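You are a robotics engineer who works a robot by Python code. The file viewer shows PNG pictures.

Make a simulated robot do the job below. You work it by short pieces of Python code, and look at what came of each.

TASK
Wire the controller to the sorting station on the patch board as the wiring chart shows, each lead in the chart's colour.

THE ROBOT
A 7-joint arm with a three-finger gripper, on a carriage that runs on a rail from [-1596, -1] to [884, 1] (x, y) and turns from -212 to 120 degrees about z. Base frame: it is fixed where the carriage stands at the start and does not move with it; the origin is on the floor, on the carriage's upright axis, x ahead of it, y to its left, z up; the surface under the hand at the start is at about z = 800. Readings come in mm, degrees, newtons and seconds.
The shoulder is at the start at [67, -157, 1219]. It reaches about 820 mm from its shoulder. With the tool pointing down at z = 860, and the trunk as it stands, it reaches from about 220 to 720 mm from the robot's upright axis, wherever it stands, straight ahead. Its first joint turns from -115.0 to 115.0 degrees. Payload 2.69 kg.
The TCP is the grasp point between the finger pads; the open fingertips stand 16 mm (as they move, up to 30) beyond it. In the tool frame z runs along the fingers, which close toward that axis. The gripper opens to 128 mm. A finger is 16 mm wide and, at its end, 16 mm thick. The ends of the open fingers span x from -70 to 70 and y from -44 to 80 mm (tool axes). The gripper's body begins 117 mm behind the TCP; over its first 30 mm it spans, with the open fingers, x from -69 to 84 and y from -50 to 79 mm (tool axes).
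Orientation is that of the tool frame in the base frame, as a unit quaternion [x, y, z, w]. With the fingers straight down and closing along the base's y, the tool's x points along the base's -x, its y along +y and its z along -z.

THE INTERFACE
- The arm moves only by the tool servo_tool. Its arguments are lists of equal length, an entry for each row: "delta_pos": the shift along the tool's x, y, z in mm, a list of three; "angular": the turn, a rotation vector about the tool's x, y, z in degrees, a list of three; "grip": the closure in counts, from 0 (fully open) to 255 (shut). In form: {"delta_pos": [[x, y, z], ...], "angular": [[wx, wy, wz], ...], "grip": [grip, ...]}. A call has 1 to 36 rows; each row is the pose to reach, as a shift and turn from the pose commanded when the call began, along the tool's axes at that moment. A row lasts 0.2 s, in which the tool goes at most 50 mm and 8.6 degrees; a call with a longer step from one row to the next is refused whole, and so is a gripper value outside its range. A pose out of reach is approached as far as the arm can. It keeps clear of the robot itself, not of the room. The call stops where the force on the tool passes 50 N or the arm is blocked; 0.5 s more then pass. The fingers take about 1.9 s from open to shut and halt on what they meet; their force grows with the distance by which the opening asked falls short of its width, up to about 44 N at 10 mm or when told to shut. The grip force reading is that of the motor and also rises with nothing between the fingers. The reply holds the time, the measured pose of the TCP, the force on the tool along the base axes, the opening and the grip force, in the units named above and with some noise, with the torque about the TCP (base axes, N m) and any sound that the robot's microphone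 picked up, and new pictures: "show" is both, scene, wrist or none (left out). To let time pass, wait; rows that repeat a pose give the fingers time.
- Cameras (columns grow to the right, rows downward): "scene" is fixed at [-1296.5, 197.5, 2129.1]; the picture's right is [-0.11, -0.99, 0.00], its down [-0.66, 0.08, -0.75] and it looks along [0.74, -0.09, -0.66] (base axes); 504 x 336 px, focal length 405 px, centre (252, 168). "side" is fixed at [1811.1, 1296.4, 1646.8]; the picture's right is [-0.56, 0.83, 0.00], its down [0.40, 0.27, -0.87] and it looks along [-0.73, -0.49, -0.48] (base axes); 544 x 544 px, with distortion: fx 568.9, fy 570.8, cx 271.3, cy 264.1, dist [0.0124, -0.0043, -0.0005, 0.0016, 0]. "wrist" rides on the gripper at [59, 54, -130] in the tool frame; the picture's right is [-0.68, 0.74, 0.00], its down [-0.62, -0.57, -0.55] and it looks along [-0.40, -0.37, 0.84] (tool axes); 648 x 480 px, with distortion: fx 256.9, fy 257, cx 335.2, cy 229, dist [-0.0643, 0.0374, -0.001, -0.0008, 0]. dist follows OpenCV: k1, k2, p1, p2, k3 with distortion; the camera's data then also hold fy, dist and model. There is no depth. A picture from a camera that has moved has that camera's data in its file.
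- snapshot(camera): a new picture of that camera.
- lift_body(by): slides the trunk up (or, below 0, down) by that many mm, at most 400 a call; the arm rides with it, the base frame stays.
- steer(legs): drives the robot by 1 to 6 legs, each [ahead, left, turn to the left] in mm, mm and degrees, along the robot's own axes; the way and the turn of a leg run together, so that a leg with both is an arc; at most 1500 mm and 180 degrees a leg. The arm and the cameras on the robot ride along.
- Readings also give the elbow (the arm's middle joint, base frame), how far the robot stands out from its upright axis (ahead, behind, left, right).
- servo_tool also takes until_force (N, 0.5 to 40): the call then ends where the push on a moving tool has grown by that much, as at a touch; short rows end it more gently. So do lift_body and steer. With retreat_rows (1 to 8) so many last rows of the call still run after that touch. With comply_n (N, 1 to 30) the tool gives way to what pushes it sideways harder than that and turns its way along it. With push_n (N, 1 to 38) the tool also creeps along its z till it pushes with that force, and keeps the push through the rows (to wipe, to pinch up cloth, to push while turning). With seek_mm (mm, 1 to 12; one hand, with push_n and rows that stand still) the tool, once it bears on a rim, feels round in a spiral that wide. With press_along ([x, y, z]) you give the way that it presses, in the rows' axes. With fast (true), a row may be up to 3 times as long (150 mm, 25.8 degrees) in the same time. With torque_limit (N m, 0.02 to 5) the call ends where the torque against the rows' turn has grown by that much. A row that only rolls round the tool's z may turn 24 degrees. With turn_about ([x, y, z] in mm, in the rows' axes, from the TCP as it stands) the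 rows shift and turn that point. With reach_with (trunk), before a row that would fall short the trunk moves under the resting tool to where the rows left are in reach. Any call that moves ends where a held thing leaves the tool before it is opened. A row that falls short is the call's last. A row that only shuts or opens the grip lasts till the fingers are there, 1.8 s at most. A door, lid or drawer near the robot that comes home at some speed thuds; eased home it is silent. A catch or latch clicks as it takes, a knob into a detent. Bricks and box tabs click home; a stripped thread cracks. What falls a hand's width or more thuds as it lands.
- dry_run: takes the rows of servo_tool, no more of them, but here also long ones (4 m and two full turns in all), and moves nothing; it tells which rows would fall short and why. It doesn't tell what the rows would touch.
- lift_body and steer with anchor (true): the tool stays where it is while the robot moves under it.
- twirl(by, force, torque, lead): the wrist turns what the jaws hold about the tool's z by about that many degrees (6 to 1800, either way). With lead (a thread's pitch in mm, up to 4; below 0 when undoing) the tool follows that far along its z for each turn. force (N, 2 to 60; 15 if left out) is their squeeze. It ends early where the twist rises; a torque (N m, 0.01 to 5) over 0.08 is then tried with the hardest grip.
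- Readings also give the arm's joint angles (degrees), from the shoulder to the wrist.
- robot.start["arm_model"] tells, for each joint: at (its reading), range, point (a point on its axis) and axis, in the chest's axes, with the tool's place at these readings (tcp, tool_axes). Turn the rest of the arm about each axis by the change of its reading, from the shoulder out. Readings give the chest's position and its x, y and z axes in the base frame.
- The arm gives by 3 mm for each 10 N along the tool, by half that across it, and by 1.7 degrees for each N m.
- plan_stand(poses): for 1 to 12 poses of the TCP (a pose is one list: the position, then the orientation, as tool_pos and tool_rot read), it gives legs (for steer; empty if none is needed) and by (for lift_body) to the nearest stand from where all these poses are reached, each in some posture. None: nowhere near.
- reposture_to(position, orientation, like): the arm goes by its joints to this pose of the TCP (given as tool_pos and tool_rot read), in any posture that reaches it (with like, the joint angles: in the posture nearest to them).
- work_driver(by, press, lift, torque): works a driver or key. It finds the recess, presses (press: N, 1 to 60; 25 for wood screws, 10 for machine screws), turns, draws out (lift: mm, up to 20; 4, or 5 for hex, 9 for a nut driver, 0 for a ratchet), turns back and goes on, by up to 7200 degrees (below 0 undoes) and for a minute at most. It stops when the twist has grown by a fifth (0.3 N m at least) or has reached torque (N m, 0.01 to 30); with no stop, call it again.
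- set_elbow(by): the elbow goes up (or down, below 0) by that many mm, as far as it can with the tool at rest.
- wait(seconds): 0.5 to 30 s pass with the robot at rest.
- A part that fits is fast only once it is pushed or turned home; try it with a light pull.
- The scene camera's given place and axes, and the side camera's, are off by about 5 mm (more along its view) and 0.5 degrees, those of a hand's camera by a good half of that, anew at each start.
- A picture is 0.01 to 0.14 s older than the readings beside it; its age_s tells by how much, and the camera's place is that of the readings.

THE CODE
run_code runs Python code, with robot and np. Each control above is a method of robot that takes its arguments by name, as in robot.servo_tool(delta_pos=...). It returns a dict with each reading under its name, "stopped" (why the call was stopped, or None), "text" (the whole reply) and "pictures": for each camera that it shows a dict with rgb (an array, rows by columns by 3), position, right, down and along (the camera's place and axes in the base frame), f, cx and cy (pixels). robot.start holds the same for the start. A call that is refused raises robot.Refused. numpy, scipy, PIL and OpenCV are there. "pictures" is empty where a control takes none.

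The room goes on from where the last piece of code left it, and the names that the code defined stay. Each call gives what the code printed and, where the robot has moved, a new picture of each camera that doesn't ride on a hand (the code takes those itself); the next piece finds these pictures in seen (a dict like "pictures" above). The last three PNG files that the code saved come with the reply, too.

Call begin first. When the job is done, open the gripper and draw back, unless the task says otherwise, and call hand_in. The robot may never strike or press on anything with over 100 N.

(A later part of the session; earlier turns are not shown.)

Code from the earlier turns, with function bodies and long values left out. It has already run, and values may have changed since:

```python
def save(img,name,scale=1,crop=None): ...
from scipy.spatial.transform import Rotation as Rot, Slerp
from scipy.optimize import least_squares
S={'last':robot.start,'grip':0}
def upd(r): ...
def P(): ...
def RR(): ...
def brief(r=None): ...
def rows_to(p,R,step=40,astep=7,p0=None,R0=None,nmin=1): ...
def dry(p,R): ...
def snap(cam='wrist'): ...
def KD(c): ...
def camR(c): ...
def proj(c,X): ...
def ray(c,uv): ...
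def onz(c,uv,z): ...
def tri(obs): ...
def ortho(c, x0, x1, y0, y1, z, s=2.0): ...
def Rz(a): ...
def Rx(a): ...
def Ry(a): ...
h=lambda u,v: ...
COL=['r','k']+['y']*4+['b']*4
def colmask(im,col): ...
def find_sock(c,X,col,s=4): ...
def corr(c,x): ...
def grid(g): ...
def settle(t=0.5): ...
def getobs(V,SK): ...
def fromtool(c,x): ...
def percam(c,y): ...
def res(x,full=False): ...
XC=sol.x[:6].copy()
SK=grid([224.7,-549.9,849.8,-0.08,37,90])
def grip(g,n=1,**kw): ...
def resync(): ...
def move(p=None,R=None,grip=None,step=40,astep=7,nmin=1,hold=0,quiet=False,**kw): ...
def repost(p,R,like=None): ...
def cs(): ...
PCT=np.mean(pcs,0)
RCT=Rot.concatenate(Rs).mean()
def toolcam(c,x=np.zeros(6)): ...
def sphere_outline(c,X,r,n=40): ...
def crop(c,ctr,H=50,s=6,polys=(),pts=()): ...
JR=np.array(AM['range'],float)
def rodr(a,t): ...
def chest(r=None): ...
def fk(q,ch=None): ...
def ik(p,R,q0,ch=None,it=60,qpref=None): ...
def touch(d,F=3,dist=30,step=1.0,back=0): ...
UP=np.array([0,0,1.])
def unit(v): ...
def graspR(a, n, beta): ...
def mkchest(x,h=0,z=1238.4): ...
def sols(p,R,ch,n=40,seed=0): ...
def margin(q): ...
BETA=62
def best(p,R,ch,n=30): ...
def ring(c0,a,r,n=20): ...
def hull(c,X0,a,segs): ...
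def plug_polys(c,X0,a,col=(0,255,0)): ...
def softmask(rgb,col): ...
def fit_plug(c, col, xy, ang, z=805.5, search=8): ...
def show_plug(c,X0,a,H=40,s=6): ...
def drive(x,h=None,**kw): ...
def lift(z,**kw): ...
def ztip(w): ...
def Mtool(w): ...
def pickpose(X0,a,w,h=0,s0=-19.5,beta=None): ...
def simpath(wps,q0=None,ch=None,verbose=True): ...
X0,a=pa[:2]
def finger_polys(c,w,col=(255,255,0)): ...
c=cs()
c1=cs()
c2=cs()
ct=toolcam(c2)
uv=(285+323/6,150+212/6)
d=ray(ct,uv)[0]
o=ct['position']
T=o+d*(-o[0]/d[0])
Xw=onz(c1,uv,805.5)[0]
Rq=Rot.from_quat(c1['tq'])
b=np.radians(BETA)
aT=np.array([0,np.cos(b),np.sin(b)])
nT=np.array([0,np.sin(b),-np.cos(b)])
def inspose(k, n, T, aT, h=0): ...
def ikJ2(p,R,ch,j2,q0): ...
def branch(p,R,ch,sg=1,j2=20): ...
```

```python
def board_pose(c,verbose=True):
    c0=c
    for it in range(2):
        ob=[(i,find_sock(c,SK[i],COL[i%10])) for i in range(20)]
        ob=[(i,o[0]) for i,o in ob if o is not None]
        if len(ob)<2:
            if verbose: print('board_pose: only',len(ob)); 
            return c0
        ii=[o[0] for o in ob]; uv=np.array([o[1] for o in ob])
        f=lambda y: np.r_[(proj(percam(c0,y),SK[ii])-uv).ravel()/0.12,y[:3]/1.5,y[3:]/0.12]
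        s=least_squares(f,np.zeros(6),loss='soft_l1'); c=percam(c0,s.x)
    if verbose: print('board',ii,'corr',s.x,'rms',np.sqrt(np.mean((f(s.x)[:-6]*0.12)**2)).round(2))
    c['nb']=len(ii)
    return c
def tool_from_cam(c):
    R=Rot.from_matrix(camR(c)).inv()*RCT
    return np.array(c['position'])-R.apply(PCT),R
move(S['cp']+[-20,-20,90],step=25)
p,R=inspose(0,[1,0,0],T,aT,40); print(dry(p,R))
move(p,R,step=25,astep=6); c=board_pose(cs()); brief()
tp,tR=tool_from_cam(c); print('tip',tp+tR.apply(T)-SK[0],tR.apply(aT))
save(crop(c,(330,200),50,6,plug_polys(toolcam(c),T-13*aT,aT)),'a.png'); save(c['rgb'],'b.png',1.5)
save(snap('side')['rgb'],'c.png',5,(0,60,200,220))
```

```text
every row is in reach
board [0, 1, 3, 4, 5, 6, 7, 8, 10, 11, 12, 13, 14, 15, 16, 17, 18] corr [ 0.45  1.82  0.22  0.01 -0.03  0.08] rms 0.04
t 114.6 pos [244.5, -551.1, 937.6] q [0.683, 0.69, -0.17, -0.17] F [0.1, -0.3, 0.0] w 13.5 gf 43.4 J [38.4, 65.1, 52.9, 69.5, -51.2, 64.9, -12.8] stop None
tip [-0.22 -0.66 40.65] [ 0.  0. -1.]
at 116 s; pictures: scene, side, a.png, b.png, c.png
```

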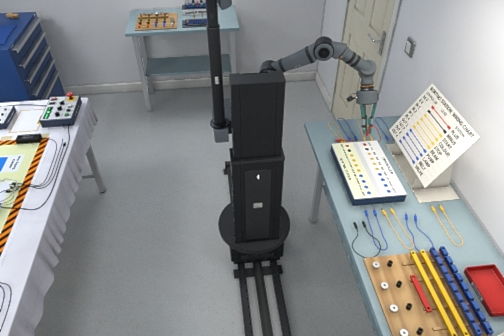

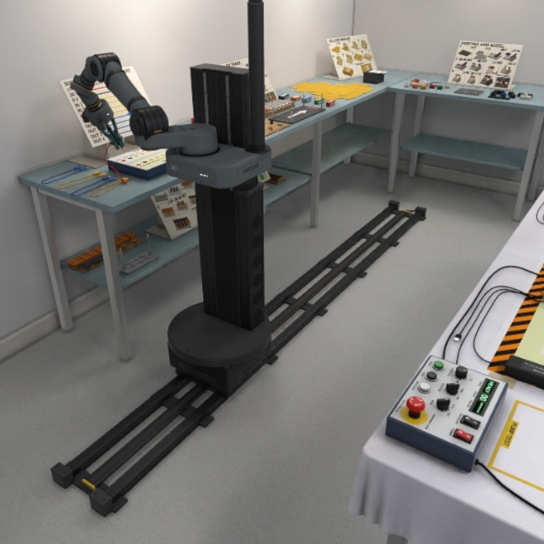

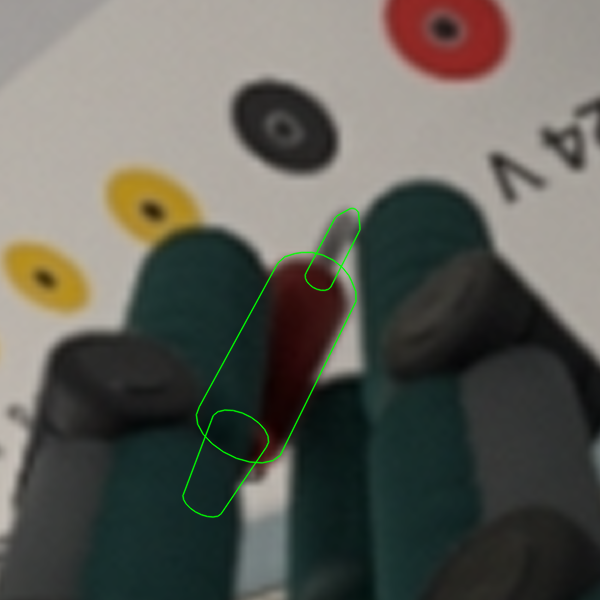

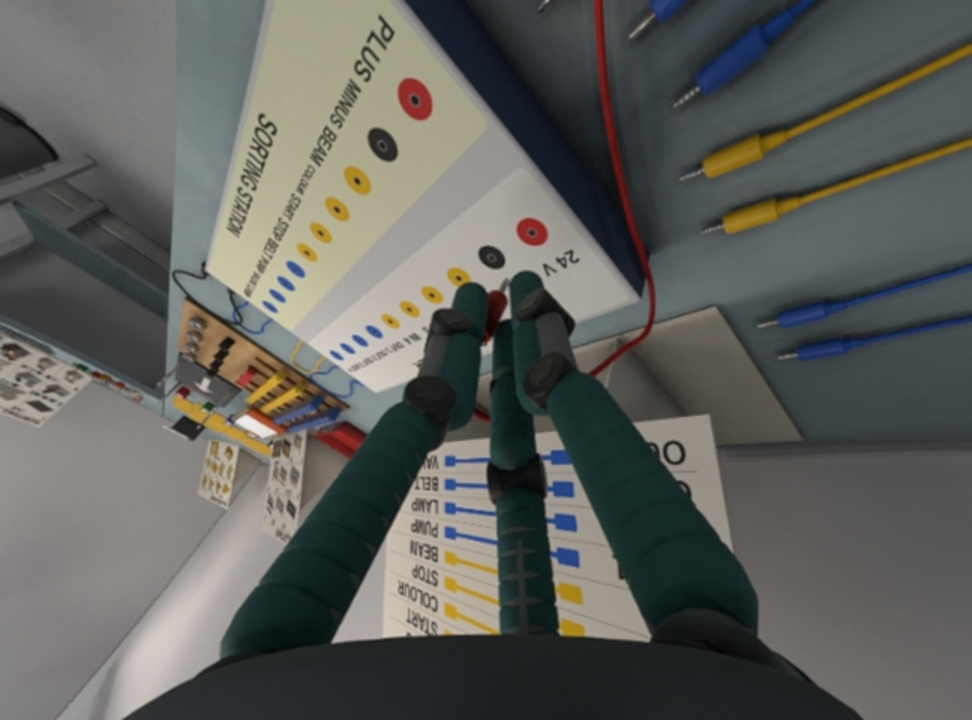

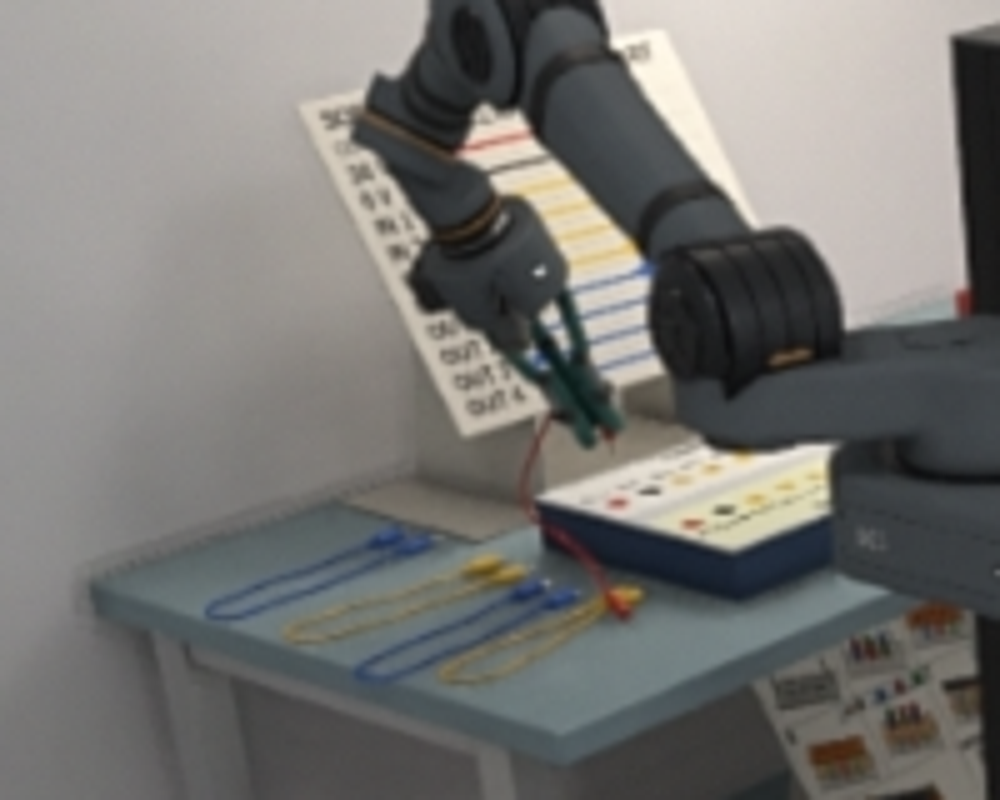

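```python
uv=(280+349/6,150+212/6); ct=toolcam(c); d=ray(ct,uv)[0]; o=ct['position']; T2=o+d*(-o[0]/d[0]); print(T,T2)
T=T2
def align(k,h,T,n=2):
    for i in range(n):
        c=board_pose(cs()); tp,tR=tool_from_cam(c); e=SK[k]+UP*h-(tp+tR.apply(T)); print('err',e)
        if np.linalg.norm(e)<0.35: return c
        move(S['cp']+e,step=10)
    c=board_pose(cs()); tp,tR=tool_from_cam(c); print('err',SK[k]+UP*h-(tp+tR.apply(T)))
    return c
c=align(0,3,T); brief()
save(crop(c,(335,195),30,12,plug_polys(toolcam(c),T-13*aT,aT),[(proj(c,SK[0])[0],(255,255,0))]),'a.png')
```

```text
[ 0.    4.58 52.58] [ 0.    3.88 53.66]
board [0, 1, 3, 4, 5, 6, 7, 8, 10, 11, 12, 13, 14, 15, 16, 17, 18] corr [ 0.45  1.85  0.24  0.01 -0.04  0.08] rms 0.04
err [  1.34   0.66 -37.03]
board [3, 4, 5, 6, 7, 10, 11, 12, 13, 14, 15, 16, 17] corr [ 0.28  0.84 -0.14 -0.01 -0.    0.1 ] rms 0.05
err [ 0.16 -0.22  0.24]
board [3, 4, 5, 6, 7, 10, 11, 12, 13, 14, 15, 16, 17] corr [ 0.3   0.84 -0.12 -0.01 -0.01  0.1 ] rms 0.05
err [ 0.14 -0.23  0.22]
t 121.6 pos [247.3, -551.0, 901.0] q [0.683, 0.69, -0.17, -0.17] F [0.1, 0.1, -0.7] w 13.5 gf 44.0 J [37.0, 66.6, 57.5, 69.5, -51.7, 60.3, -8.3] stop None
at 122 s; pictures: scene, side, a.png
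```

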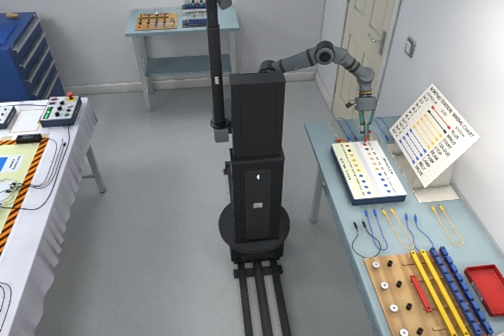

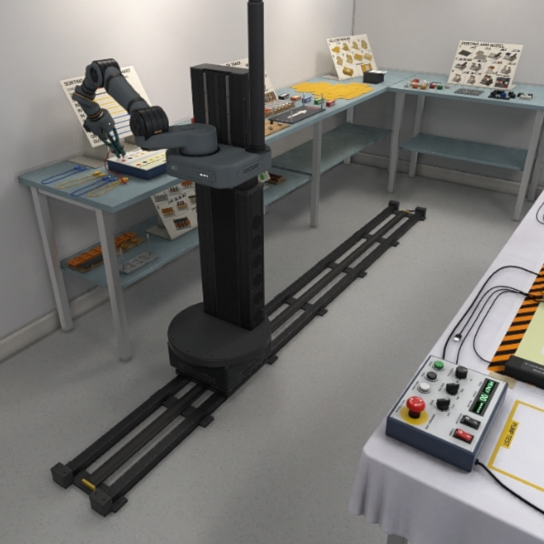

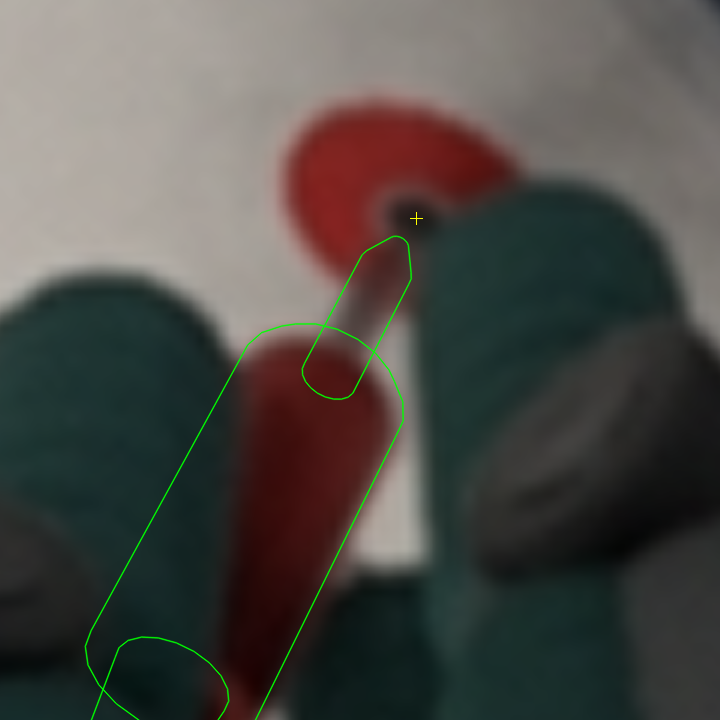

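```python
def meanF():
    r=settle(); return np.array(r['mean force'])
F0=meanF(); z0=S['cp'][2]; ims=[]
for i in range(12):
    move(S['cp']+[0,0,-1]); F=meanF()-F0; print(round(z0-S['cp'][2],1),P(),F,S['last']['ft_torque'],S['last']['grip_width'],[l for l in S['last']['text'].split('\n') if 'sound' in l or 'heard' in l])
    if i in (2,5,8) : ims.append(snap())
    if F[2]>7: break
c=board_pose(cs()); ims.append(c)
tp,tR=tool_from_cam(c); print('tip',tp+tR.apply(T)-SK[0],tR.apply(aT))
save(np.hstack([crop(k,(335,195),25,8) for k in ims]),'a.png')
```

```text
1.0 [ 247.3 -551.   901. ] [-0.39  0.33  0.01] [-0.03, 0.0, -0.02] 13.5 []
2.0 [ 246.8 -550.1  898.8] [ 0.07  0.14 -0.09] [0.01, 0.02, -0.02] 13.5 []
3.0 [ 247.5 -551.2  899.2] [-0.1   0.06  0.28] [0.01, -0.02, -0.01] 13.5 []
4.0 [ 245.6 -550.4  898.1] [-0.48  0.09  0.1 ] [0.0, 0.03, 0.01] 13.5 []
5.0 [ 245.8 -550.2  896.7] [0.43 0.49 0.36] [0.0, 0.01, 0.0] 13.5 []
6.0 [ 247.7 -552.8  895.1] [-2.24 -0.39  2.3 ] [-0.01, 0.15, 0.0] 13.5 []
7.0 [ 247.8 -552.8  895.1] [-3.02 -0.13  2.72] [-0.01, 0.17, 0.04] 13.5 []
8.0 [ 246.7 -551.2  894.4] [-2.8   0.01  3.03] [0.01, 0.15, 0.02] 14.1 []
9.0 [ 247.3 -551.3  892.5] [-2.74  0.26  4.06] [0.0, 0.19, -0.01] 13.6 []
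10.0 [ 245.6 -551.6  892.2] [-2.66  0.56  4.88] [0.03, 0.2, 0.01] 13.6 []
11.0 [ 246.5 -551.5  891.5] [-2.84  0.13  3.19] [-0.02, 0.19, -0.01] 13.6 []
12.0 [ 246.  -549.6  891.3] [-2.63 -0.19  3.57] [0.01, 0.17, -0.02] 13.6 []
board [3, 4, 5, 6, 7, 10, 11, 12, 13, 14, 15, 16, 17] corr [ 0.08  2.01  0.33 -0.02 -0.02  0.05] rms 0.04
tip [ 0.11 -0.28 -8.15] [-0.  0. -1.]
at 139 s; pictures: scene, side, a.png
```

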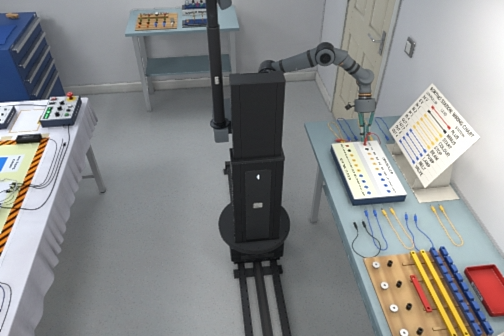

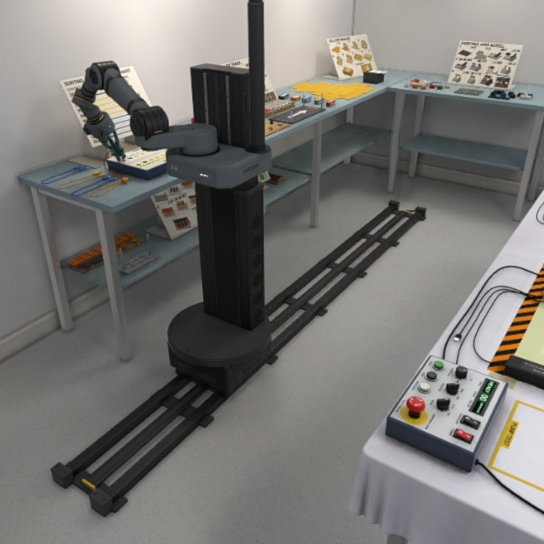

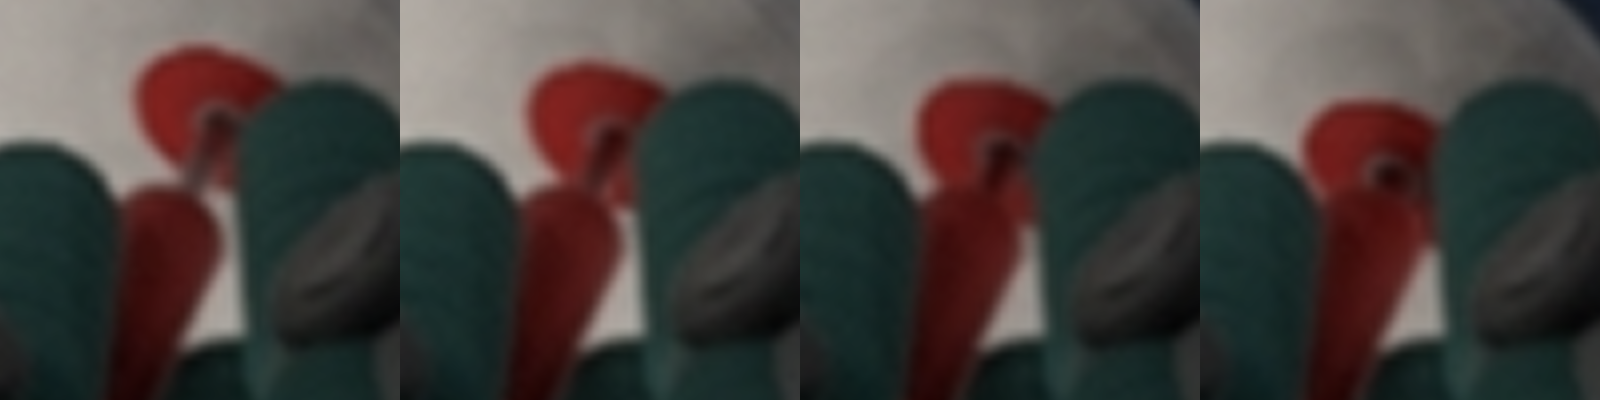

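```python
def sounds(r=None):
    r=r or S['last']; return [l for l in r['text'].split('\n') if any(w in l for w in ('sound','heard','click','thud'))]
move(S['cp']+[-0.7,0,0]); print(meanF()-F0)
ims=[]
for i in range(10):
    r=move(S['cp']+[0,0,-1]); sd=sounds(r); F=meanF()-F0; c=board_pose(corr(snap(),XC),False); tp,tR=tool_from_cam(c)
    print(round(z0-S['cp'][2],1),'tip',tp+tR.apply(T)-SK[0],F,S['last']['ft_torque'],S['last']['grip_width'],sd,sounds())
    ims.append(c)
    if F[2]>13: break
save(np.hstack([crop(k,(335,195),25,8) for k in ims[-4:]]),'a.png')
save(snap('side')['rgb'],'c.png',8,(70,110,170,200))
```

```text
[-1.62  0.29  3.89]
13.0 tip [ 0.11 -0.23 -8.74] [-1.27  0.03  5.23] [-0.01, 0.15, 0.04] 13.6 [] []
14.0 tip [ 0.12 -0.23 -8.88] [-1.45  0.79  5.81] [0.02, 0.14, 0.01] 13.6 [] []
15.0 tip [ 0.13 -0.26 -9.31] [-1.16  0.75  6.44] [-0.02, 0.17, 0.04] 13.6 [] []
16.0 tip [ 0.48 -0.32 -9.47] [-1.24  0.79  9.03] [0.05, 0.19, -0.03] 13.6 [] []
17.0 tip [  0.28  -0.3  -10.24] [-0.7   1.02  9.74] [0.05, 0.24, 0.0] 13.6 [] []
18.0 tip [  0.31  -0.31 -10.36] [-0.74  1.81 10.54] [0.09, 0.25, -0.03] 13.6 [] []
19.0 tip [  0.28  -0.31 -10.79] [-0.69  2.   12.6 ] [0.11, 0.27, -0.06] 13.6 [] []
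20.0 tip [  0.34  -0.34 -10.86] [-0.41  1.68 12.91] [0.04, 0.28, -0.05] 13.6 [] []
21.0 tip [  0.41  -0.32 -12.56] [-1.5   1.91 11.52] [0.07, 0.24, 0.01] 13.6 [] []
22.0 tip [  0.34  -0.32 -12.67] [-0.76  1.95 13.02] [0.07, 0.19, -0.06] 13.6 [] []
at 156 s; pictures: scene, side, a.png, c.png
```

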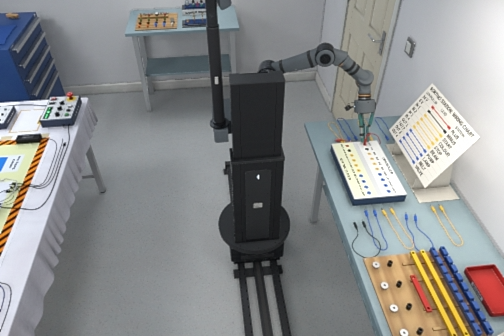

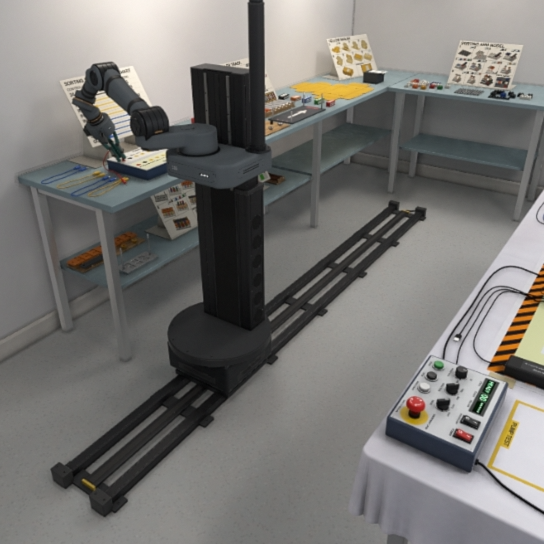

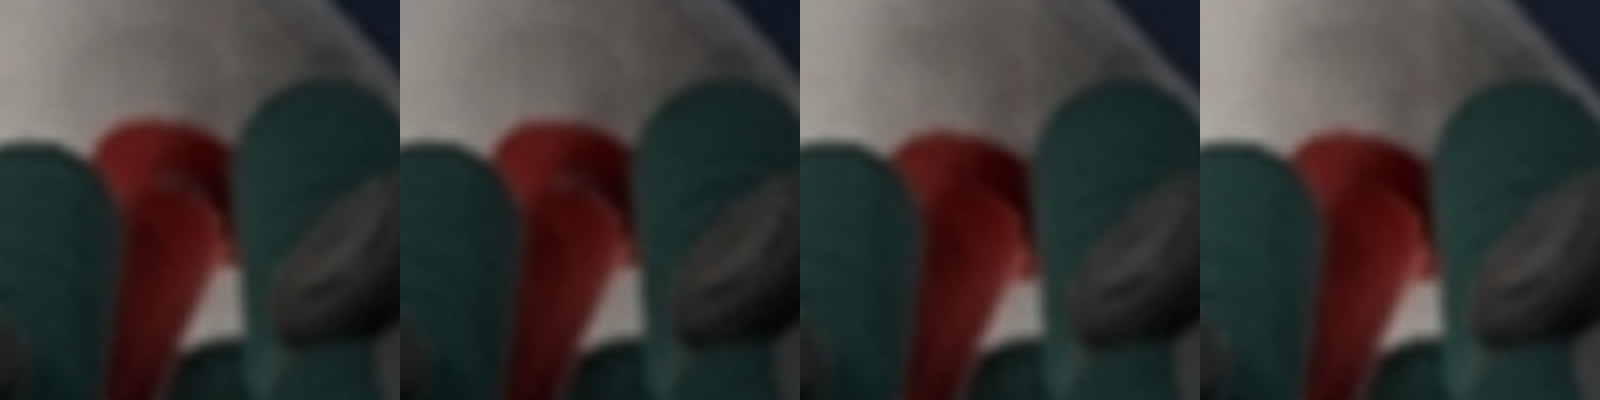

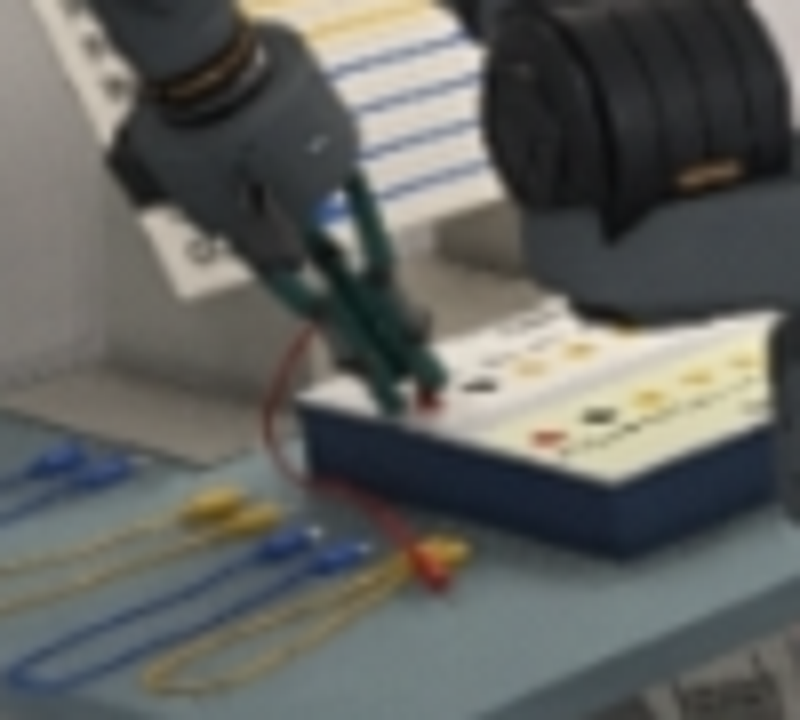

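```python
for i in range(3):
    r=move(S['cp']+[0,0,-1]); sd=sounds(r); F=meanF()-F0; c=board_pose(corr(snap(),XC),False); tp,tR=tool_from_cam(c)
    print(round(z0-S['cp'][2],1),'tip',tp+tR.apply(T)-SK[0],F,S['last']['ft_torque'],S['last']['grip_width'],sd,sounds())
move(S['cp']+[0,0,8]); print(meanF()-F0)
c1=board_pose(cs()); tp,tR=tool_from_cam(c1); print(tp+tR.apply(T)-SK[0])
grip(205); print(meanF()-F0); c2=board_pose(cs())
move(S['cp']+S['cR'].apply([0,0,-30])+[5,0,0],step=10); c3=board_pose(cs())
save(np.hstack([crop(k,proj(k,SK[0]+[0,0,10])[0],30,8,plug_polys(k,SK[0],-UP)) for k in (c1,c2,c3)]),'a.png')
```

```text
23.0 tip [  0.39  -0.35 -12.78] [-1.09  2.3  17.42] [0.09, 0.18, -0.03] 13.6 [] []
24.0 tip [  0.43  -0.35 -12.79] [-0.91  2.49 16.74] [0.07, 0.18, -0.05] 13.6 [] []
STOP/DEV None 8.2 0.6 []
17.1 tip [  0.45  -0.35 -12.85] [-0.64  3.09 19.21] [0.1, 0.18, -0.03] 13.6 [] []
[-1.29  0.27  5.22]
board [3, 4, 5, 6, 10, 11, 12, 13, 14, 15, 16] corr [ 0.49  1.36  0.27 -0.08 -0.06  0.03] rms 0.05
[  0.63  -0.32 -12.8 ]
[0.42 0.32 2.22]
board [3, 4, 5, 6, 10, 11, 12, 13, 14, 15, 16] corr [ 0.11  1.04  0.54 -0.06 -0.03  0.05] rms 0.05
STOP/DEV None 9.5 0.6 []
board [3, 4, 5, 6, 10, 11, 12, 13, 14, 15, 16, 17] corr [ 0.59  1.47 -1.24 -0.06 -0.01  0.1 ] rms 0.03
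at 168 s; pictures: scene, side, a.png
```

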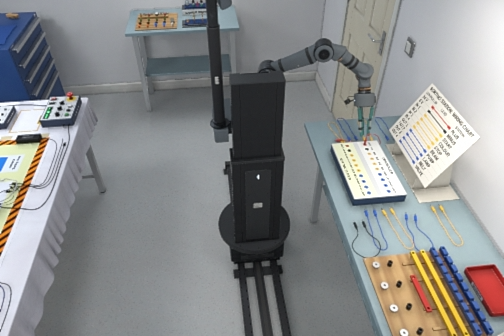

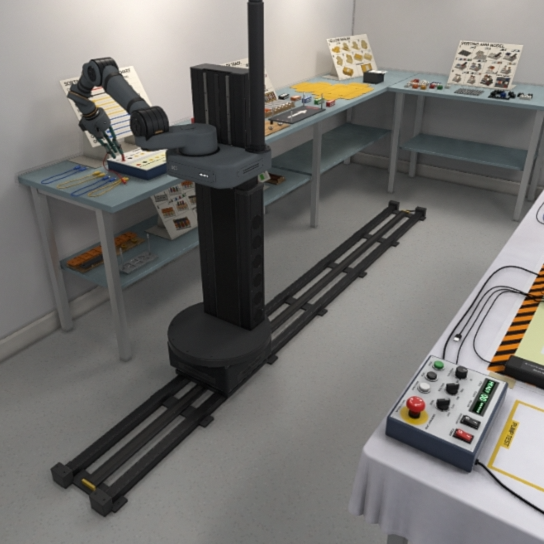

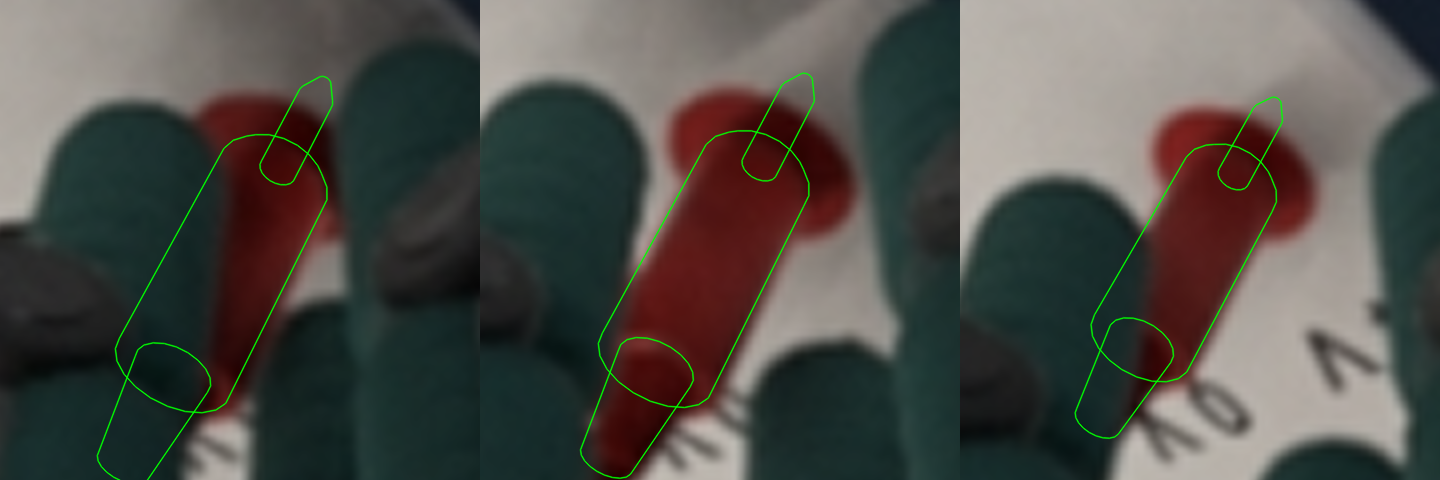

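```python
def move(p=None,R=None,grip=None,step=40,astep=7,nmin=1,hold=0,quiet=False,**kw):
    R=S['cR'] if R is None else R
    p=S['cp'] if p is None else np.array(p,float)
    if grip is not None: S['grip']=int(grip)
    while True:
        D,W=rows_to(p,R,step,astep,S['cp'],S['cR'],nmin)
        D=D+[D[-1]]*hold; W=W+[W[-1]]*hold
        more=len(D)>36
        D,W=D[:36],W[:36]
        r=upd(robot.servo_tool(delta_pos=D,angular=W,grip=[S['grip']]*len(D),**kw))
        S['cp']=S['cp']+S['cR'].apply(D[-1]); S['cR']=S['cR']*Rot.from_rotvec(W[-1],degrees=True)
        dev=np.linalg.norm(P()-S['cp']); adev=np.degrees((RR().inv()*S['cR']).magnitude()); F=np.linalg.norm(r['wrist_force'])
        sh=[l for l in r['text'].split('\n') if 'short' in l]
        if r['stopped'] or sh or dev>6+0.6*F or adev>2.5:
            if not quiet: print('STOP/DEV',r['stopped'],round(dev,1),round(adev,1),sh)
            resync(); r['bad']=True; return r
        if not more: return r
move(S['cp']+[45,0,15],step=10); c4=board_pose(cs()); brief()
move(S['cp']+[30,40,60],step=20); c5=board_pose(cs())
save(np.hstack([crop(k,proj(k,SK[0]+[0,0,15])[0],30,10,plug_polys(k,SK[0],-UP)) for k in (c4,c5)]),'a.png')
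save(c5['rgb'],'b.png',1.5)
save(snap('side')['rgb'],'c.png',6,(30,90,190,220))
```

```text
board [2, 3, 4, 5, 6, 10, 11, 12, 13, 14, 15, 16] corr [ 1.79  1.15  2.4  -0.04 -0.08 -0.03] rms 0.04
t 170.0 pos [308.8, -550.9, 924.7] q [0.682, 0.69, -0.171, -0.17] F [0.9, -1.0, -0.9] w 24.6 gf 0.1 J [33.8, 62.6, 54.2, 70.1, -52.0, 66.9, -6.2] stop None
board [5, 6, 7, 10, 11, 12, 13, 14, 15, 16] corr [ 0.98  0.9  -0.23  0.03 -0.08  0.07] rms 0.04
at 172 s; pictures: scene, side, a.png, b.png, c.png
```

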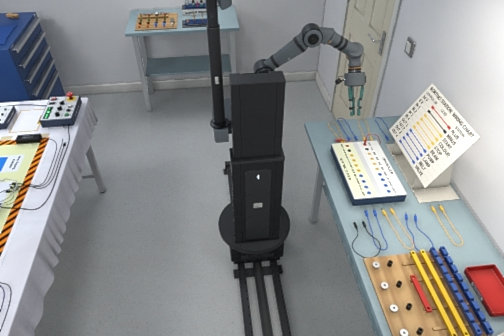

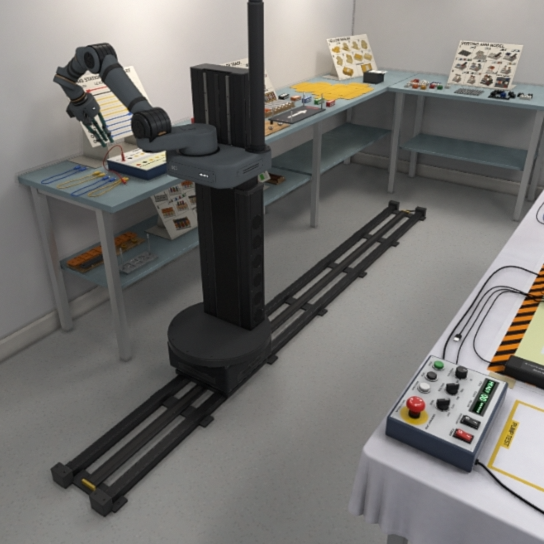

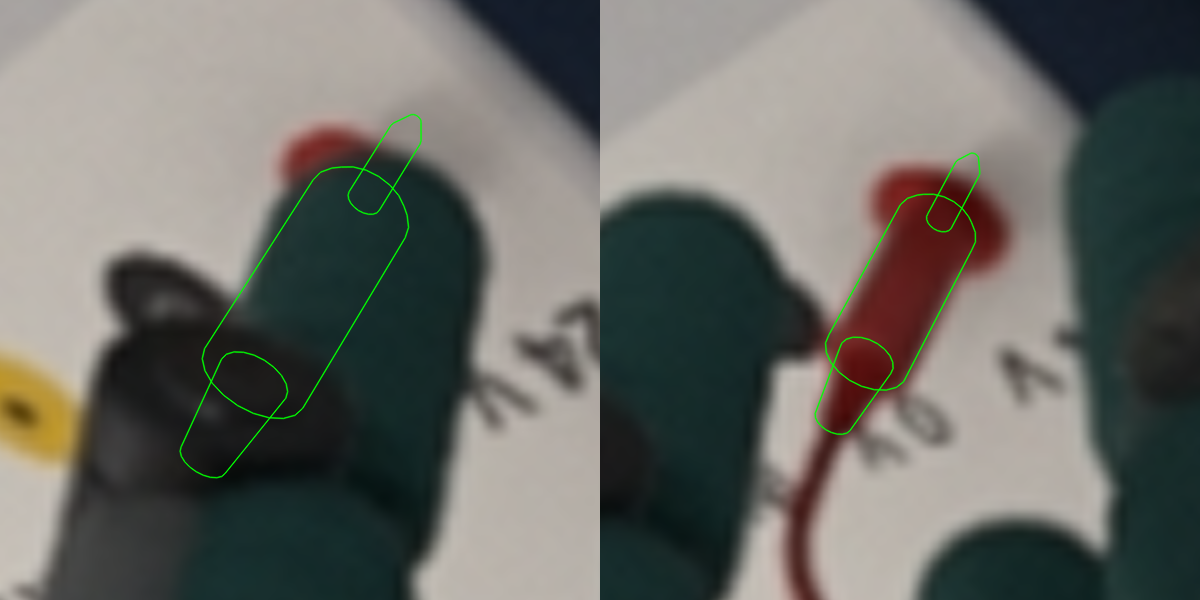

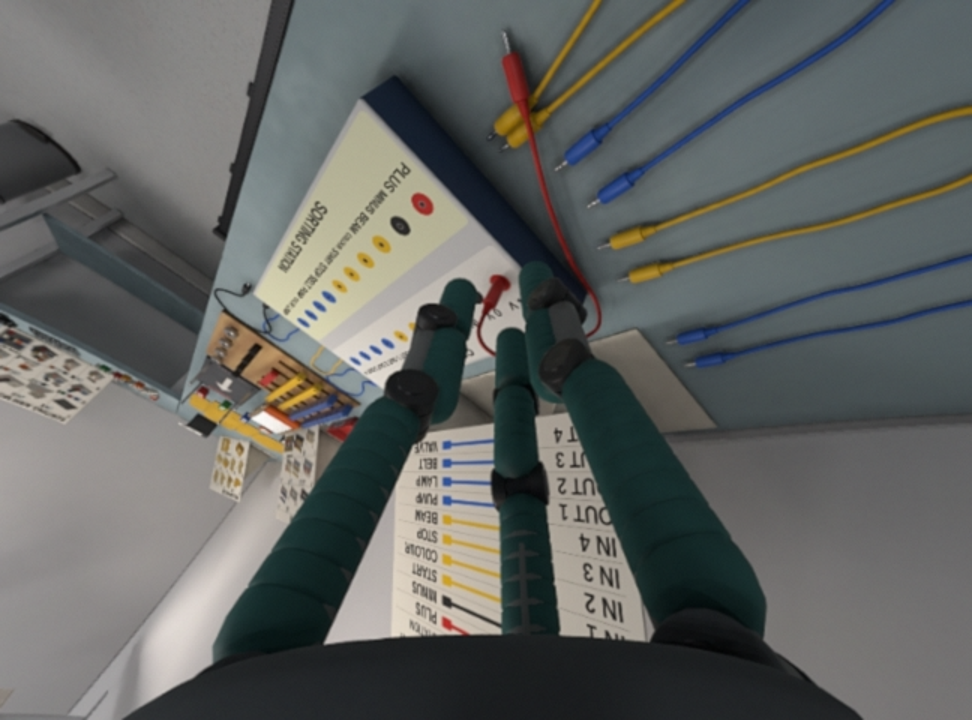

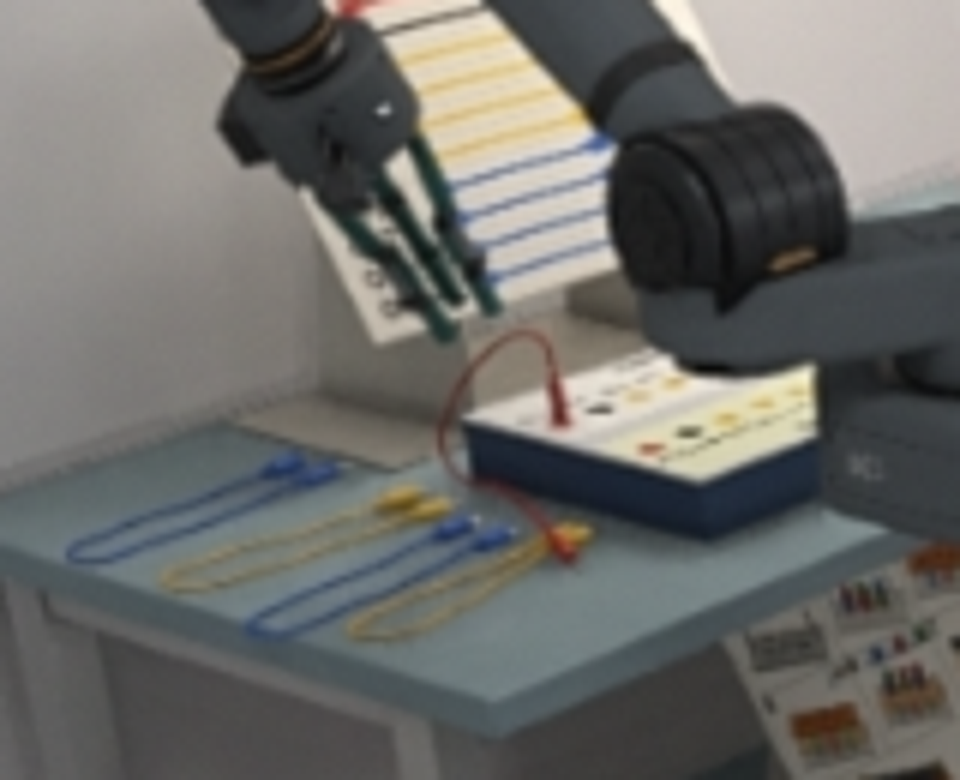

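```python
def sockpose(k,n,w,beta,s0=-16,n0=0.8,back=0):
    n=unit(n); R=graspR(-UP,n,beta); M=SK[k]-UP*s0+n*(n0+back)
    return M-R.apply(Mtool(w)),R
def servo_to(p,R,n=2,tol=0.35):
    # put the tool, as seen from the board, at p
    for i in range(n):
        c=board_pose(cs(),False); tp,tR=tool_from_cam(c); e=p-tp
        if np.linalg.norm(e)<tol: break
        move(S['cp']+e,step=10)
    print('servo err',e,c.get('nb')); return c
p,R=sockpose(0,[1,0,0],24,76,back=25); move(p+[20,0,20],R,step=25); move(p,R,step=15); c=servo_to(p,R)
p2,R=sockpose(0,[1,0,0],15,76); move(S['cp']+p2-p,step=8); c=servo_to(p2,R); print(S['last']['mean force'])
F0=meanF(); grip(255); print(meanF()-F0,S['last']['grip_width'])
c1=board_pose(cs(),False); t0=tool_from_cam(c1)[0]
for i in range(6):
    move(S['cp']+[0,0,-2]); F=meanF()-F0; c=board_pose(corr(snap(),XC),False); print(tool_from_cam(c)[0]-t0,F,S['last']['grip_width'],sounds())
    if F[2]>20: break
c2=c; move(S['cp']+[0,0,2*(i+1)-0.5]); c3=board_pose(cs(),False); print(tool_from_cam(c3)[0]-t0,meanF()-F0)
save(np.hstack([crop(k,proj(k,SK[0]+[0,0,10])[0],30,8,plug_polys(k,SK[0],-UP)) for k in (c1,c2,c3)]),'a.png')
```

```text
servo err [ 0.38  0.43 -0.31] 16
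servo err [-1.2   0.16 -0.73] 16
Traceback (most recent call last):
  File "code29", line 13, in <module>
    p2,R=sockpose(0,[1,0,0],15,76); move(S['cp']+p2-p,step=8); c=servo_to(p2,R); print(S['last']['mean force'])
                                                                                       ~~~~~~~~~^^^^^^^^^^^^^^
KeyError: 'mean force'
at 179 s; pictures: scene, side
```

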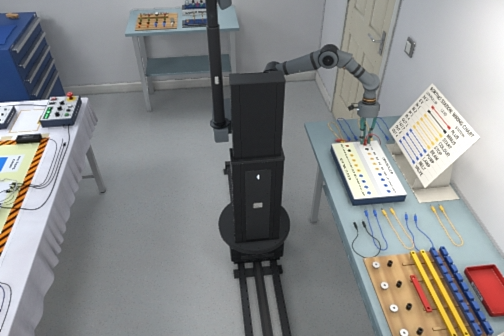

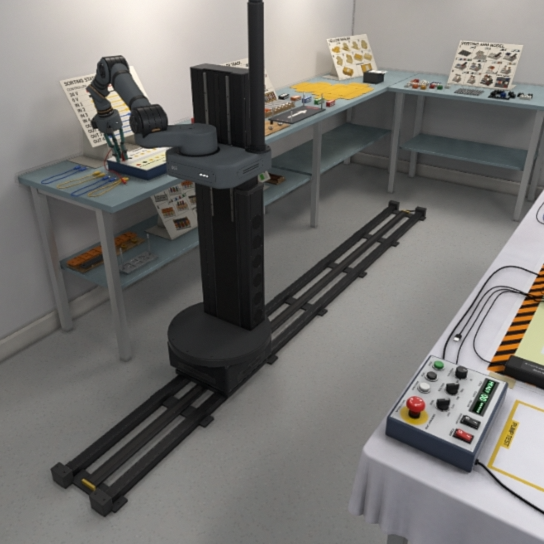

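```python
c0=servo_to(p2,R,3)
F0=meanF(); print(F0); grip(255); print(meanF()-F0,S['last']['grip_width'])
c1=board_pose(cs(),False); t0=tool_from_cam(c1)[0]
for i in range(6):
    move(S['cp']+[0,0,-2]); F=meanF()-F0; c=board_pose(corr(snap(),XC),False); print(tool_from_cam(c)[0]-t0,F,S['last']['grip_width'],sounds())
    if F[2]>20: break
c2=c; move(S['cp']+[0,0,2*(i+1)-0.5]); c3=board_pose(cs(),False); print(tool_from_cam(c3)[0]-t0,meanF()-F0)
save(np.hstack([crop(k,proj(k,SK[0]+[0,0,10])[0],25,8,plug_polys(k,SK[0],-UP)) for k in (c0,c1,c2,c3)]),'a.png')
```

```text
servo err [ 0.31  0.04 -0.83] 16
[ 3.47  0.63 10.9 ]
[ 2.16 -0.02 -3.08] 13.4
[ 0.03  0.02 -0.01] [ 1.88  0.1  -0.41] 13.4 []
[ 0.1   0.07 -0.01] [1.41 0.22 4.03] 13.4 []
[ 0.13  0.11 -0.04] [2.22 0.83 8.39] 13.4 []
[-0.07  0.15 -0.19] [ 3.44  1.17 12.39] 13.4 []
[-0.03  0.16 -0.24] [ 2.32  1.68 16.19] 13.4 []
[-0.14  0.2  -0.32] [ 3.72  2.22 20.23] 13.4 ['heard: snap']
[-0.31  0.04 -0.29] [ 0.94 -0.74 -2.27]
at 199 s; pictures: scene, side, a.png
```

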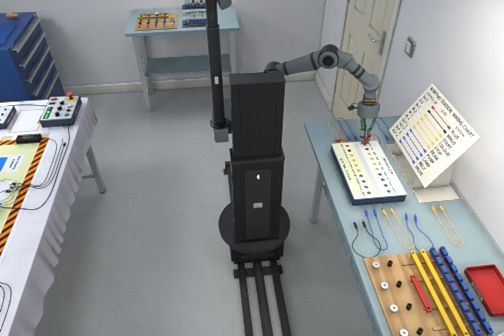

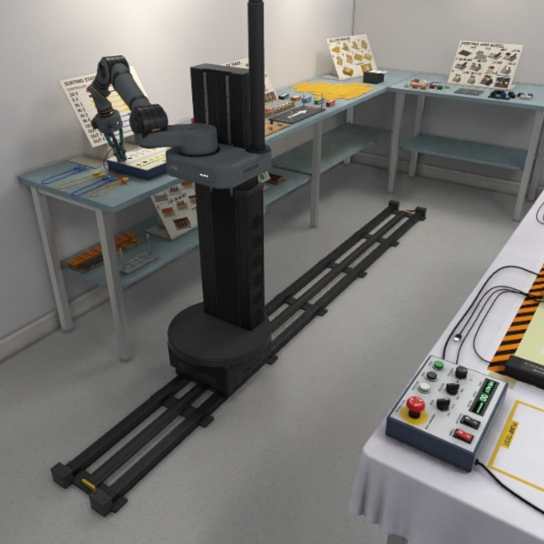

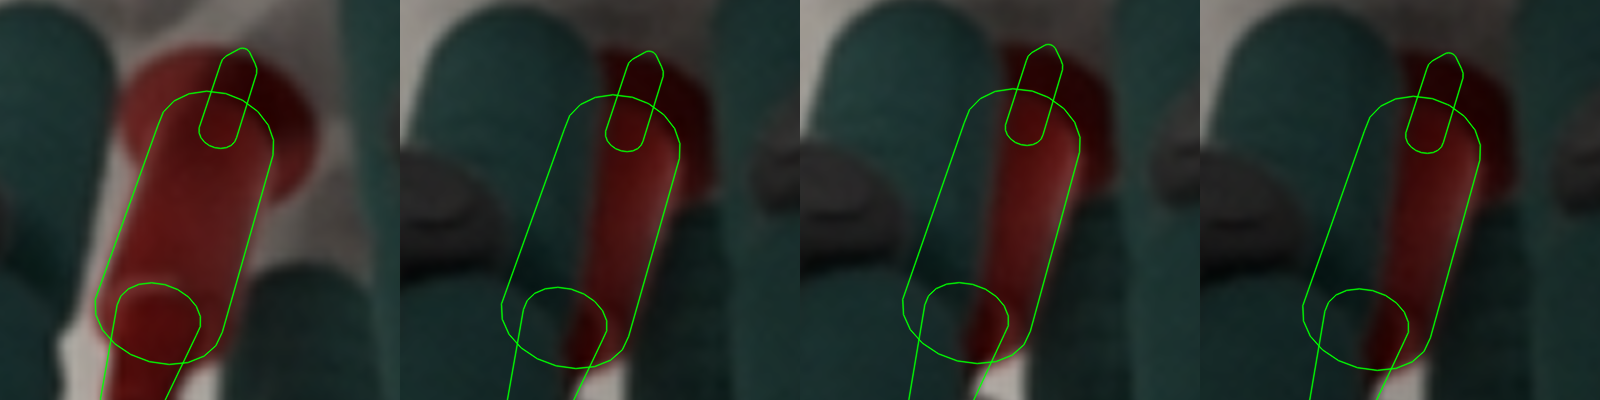

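```python
move(S['cp']+[0,0,4]); print(meanF())
grip(210); move(S['cp']+[0,0,6]); print(meanF())
p2,R=sockpose(0,[1,0,0],15,76,s0=-22); c0=servo_to(p2,R,3); F0=meanF(); print(F0)
grip(255); print(meanF()-F0,S['last']['grip_width'])
c1=board_pose(cs(),False); t0=tool_from_cam(c1)[0]
def stepz(dz,t0,F0):
    r=move(S['cp']+[0,0,dz]); sd=sounds(r); F=meanF()-F0; sd+=sounds(); c=board_pose(corr(snap(),XC),False); print(dz,tool_from_cam(c)[0]-t0,F,S['last']['ft_torque'],S['last']['grip_width'],sd); return F
for i in range(6):
    F=stepz(-2,t0,F0)
    if F[2]>18: break
F=stepz(2*(i+1),t0,F0)
for i in range(3):
    F=stepz(1,t0,F0)
    if F[2]<-4: break
F=stepz(-(i+1),t0,F0)
```

```text
[ 4.66 -1.06  0.11]
[ 0.35  0.16 -0.25]
servo err [-0.36  0.17 -0.41] 17
[0.12 0.18 0.13]
[-2.23 -1.64 -0.58] 14.2
-2 [ 0.08  0.03 -0.03] [-2.51 -1.23  1.98] [-0.09, 0.12, 0.0] 14.2 []
-2 [ 0.24  0.1  -0.12] [-2.23 -0.73  7.97] [-0.01, 0.18, 0.04] 14.2 []
-2 [ 0.37  0.08 -0.76] [-2.12  0.03  8.68] [0.01, 0.19, -0.01] 14.0 []
-2 [ 0.37  0.06 -1.69] [-2.67 -0.1  11.54] [0.0, 0.17, -0.02] 13.5 []
-2 [ 0.47  0.07 -1.72] [-1.96  0.48 15.59] [0.02, 0.22, -0.01] 13.5 []
-2 [ 0.59  0.07 -1.7 ] [-1.77  0.61 18.03] [0.06, 0.25, -0.04] 13.5 []
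12 [ 0.17 -0.17 -1.62] [-3.25 -1.99 -4.91] [-0.1, 0.06, 0.04] 13.5 []
1 [ 0.15 -0.2  -1.58] [-2.49 -2.83 -6.78] [-0.09, 0.06, 0.06] 13.5 []
-1 [ 0.19 -0.16 -1.63] [-3.03 -1.95 -4.37] [-0.14, 0.05, 0.07] 13.5 []
at 227 s; pictures: scene, side
```

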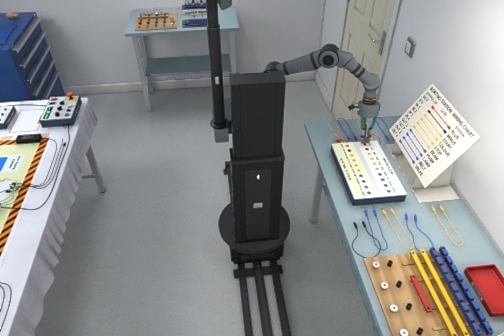

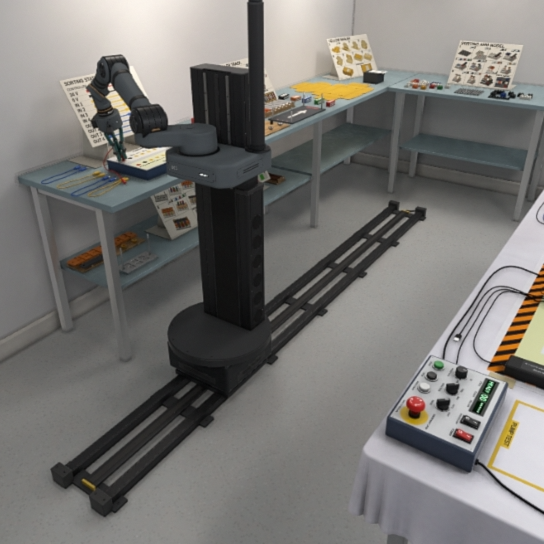

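```python
move(S['cp']+[0,0,-2]); grip(210); c6=board_pose(cs(),False)
move(S['cp']+[22,0,8],step=10); c7=board_pose(cs(),False)
def sview(c,k,H=22,s=9,h=12):
    return crop(c,proj(c,SK[k]+[0,0,h])[0],H,s,plug_polys(c,SK[k],-UP))
p,R=inspose(0,[1,0,0],T,aT,0)
move(S['cp']+[30,0,20],step=15)
move(c5['tp'],R,step=20); c8=board_pose(cs(),False)
save(np.vstack([np.hstack([sview(c0,0,25,10),sview(c6,0,25,10)]),np.hstack([sview(c5,0,25,10),sview(c8,0,25,10)])]),'a.png')
```

```text
at 235 s; pictures: scene, side, a.png
```

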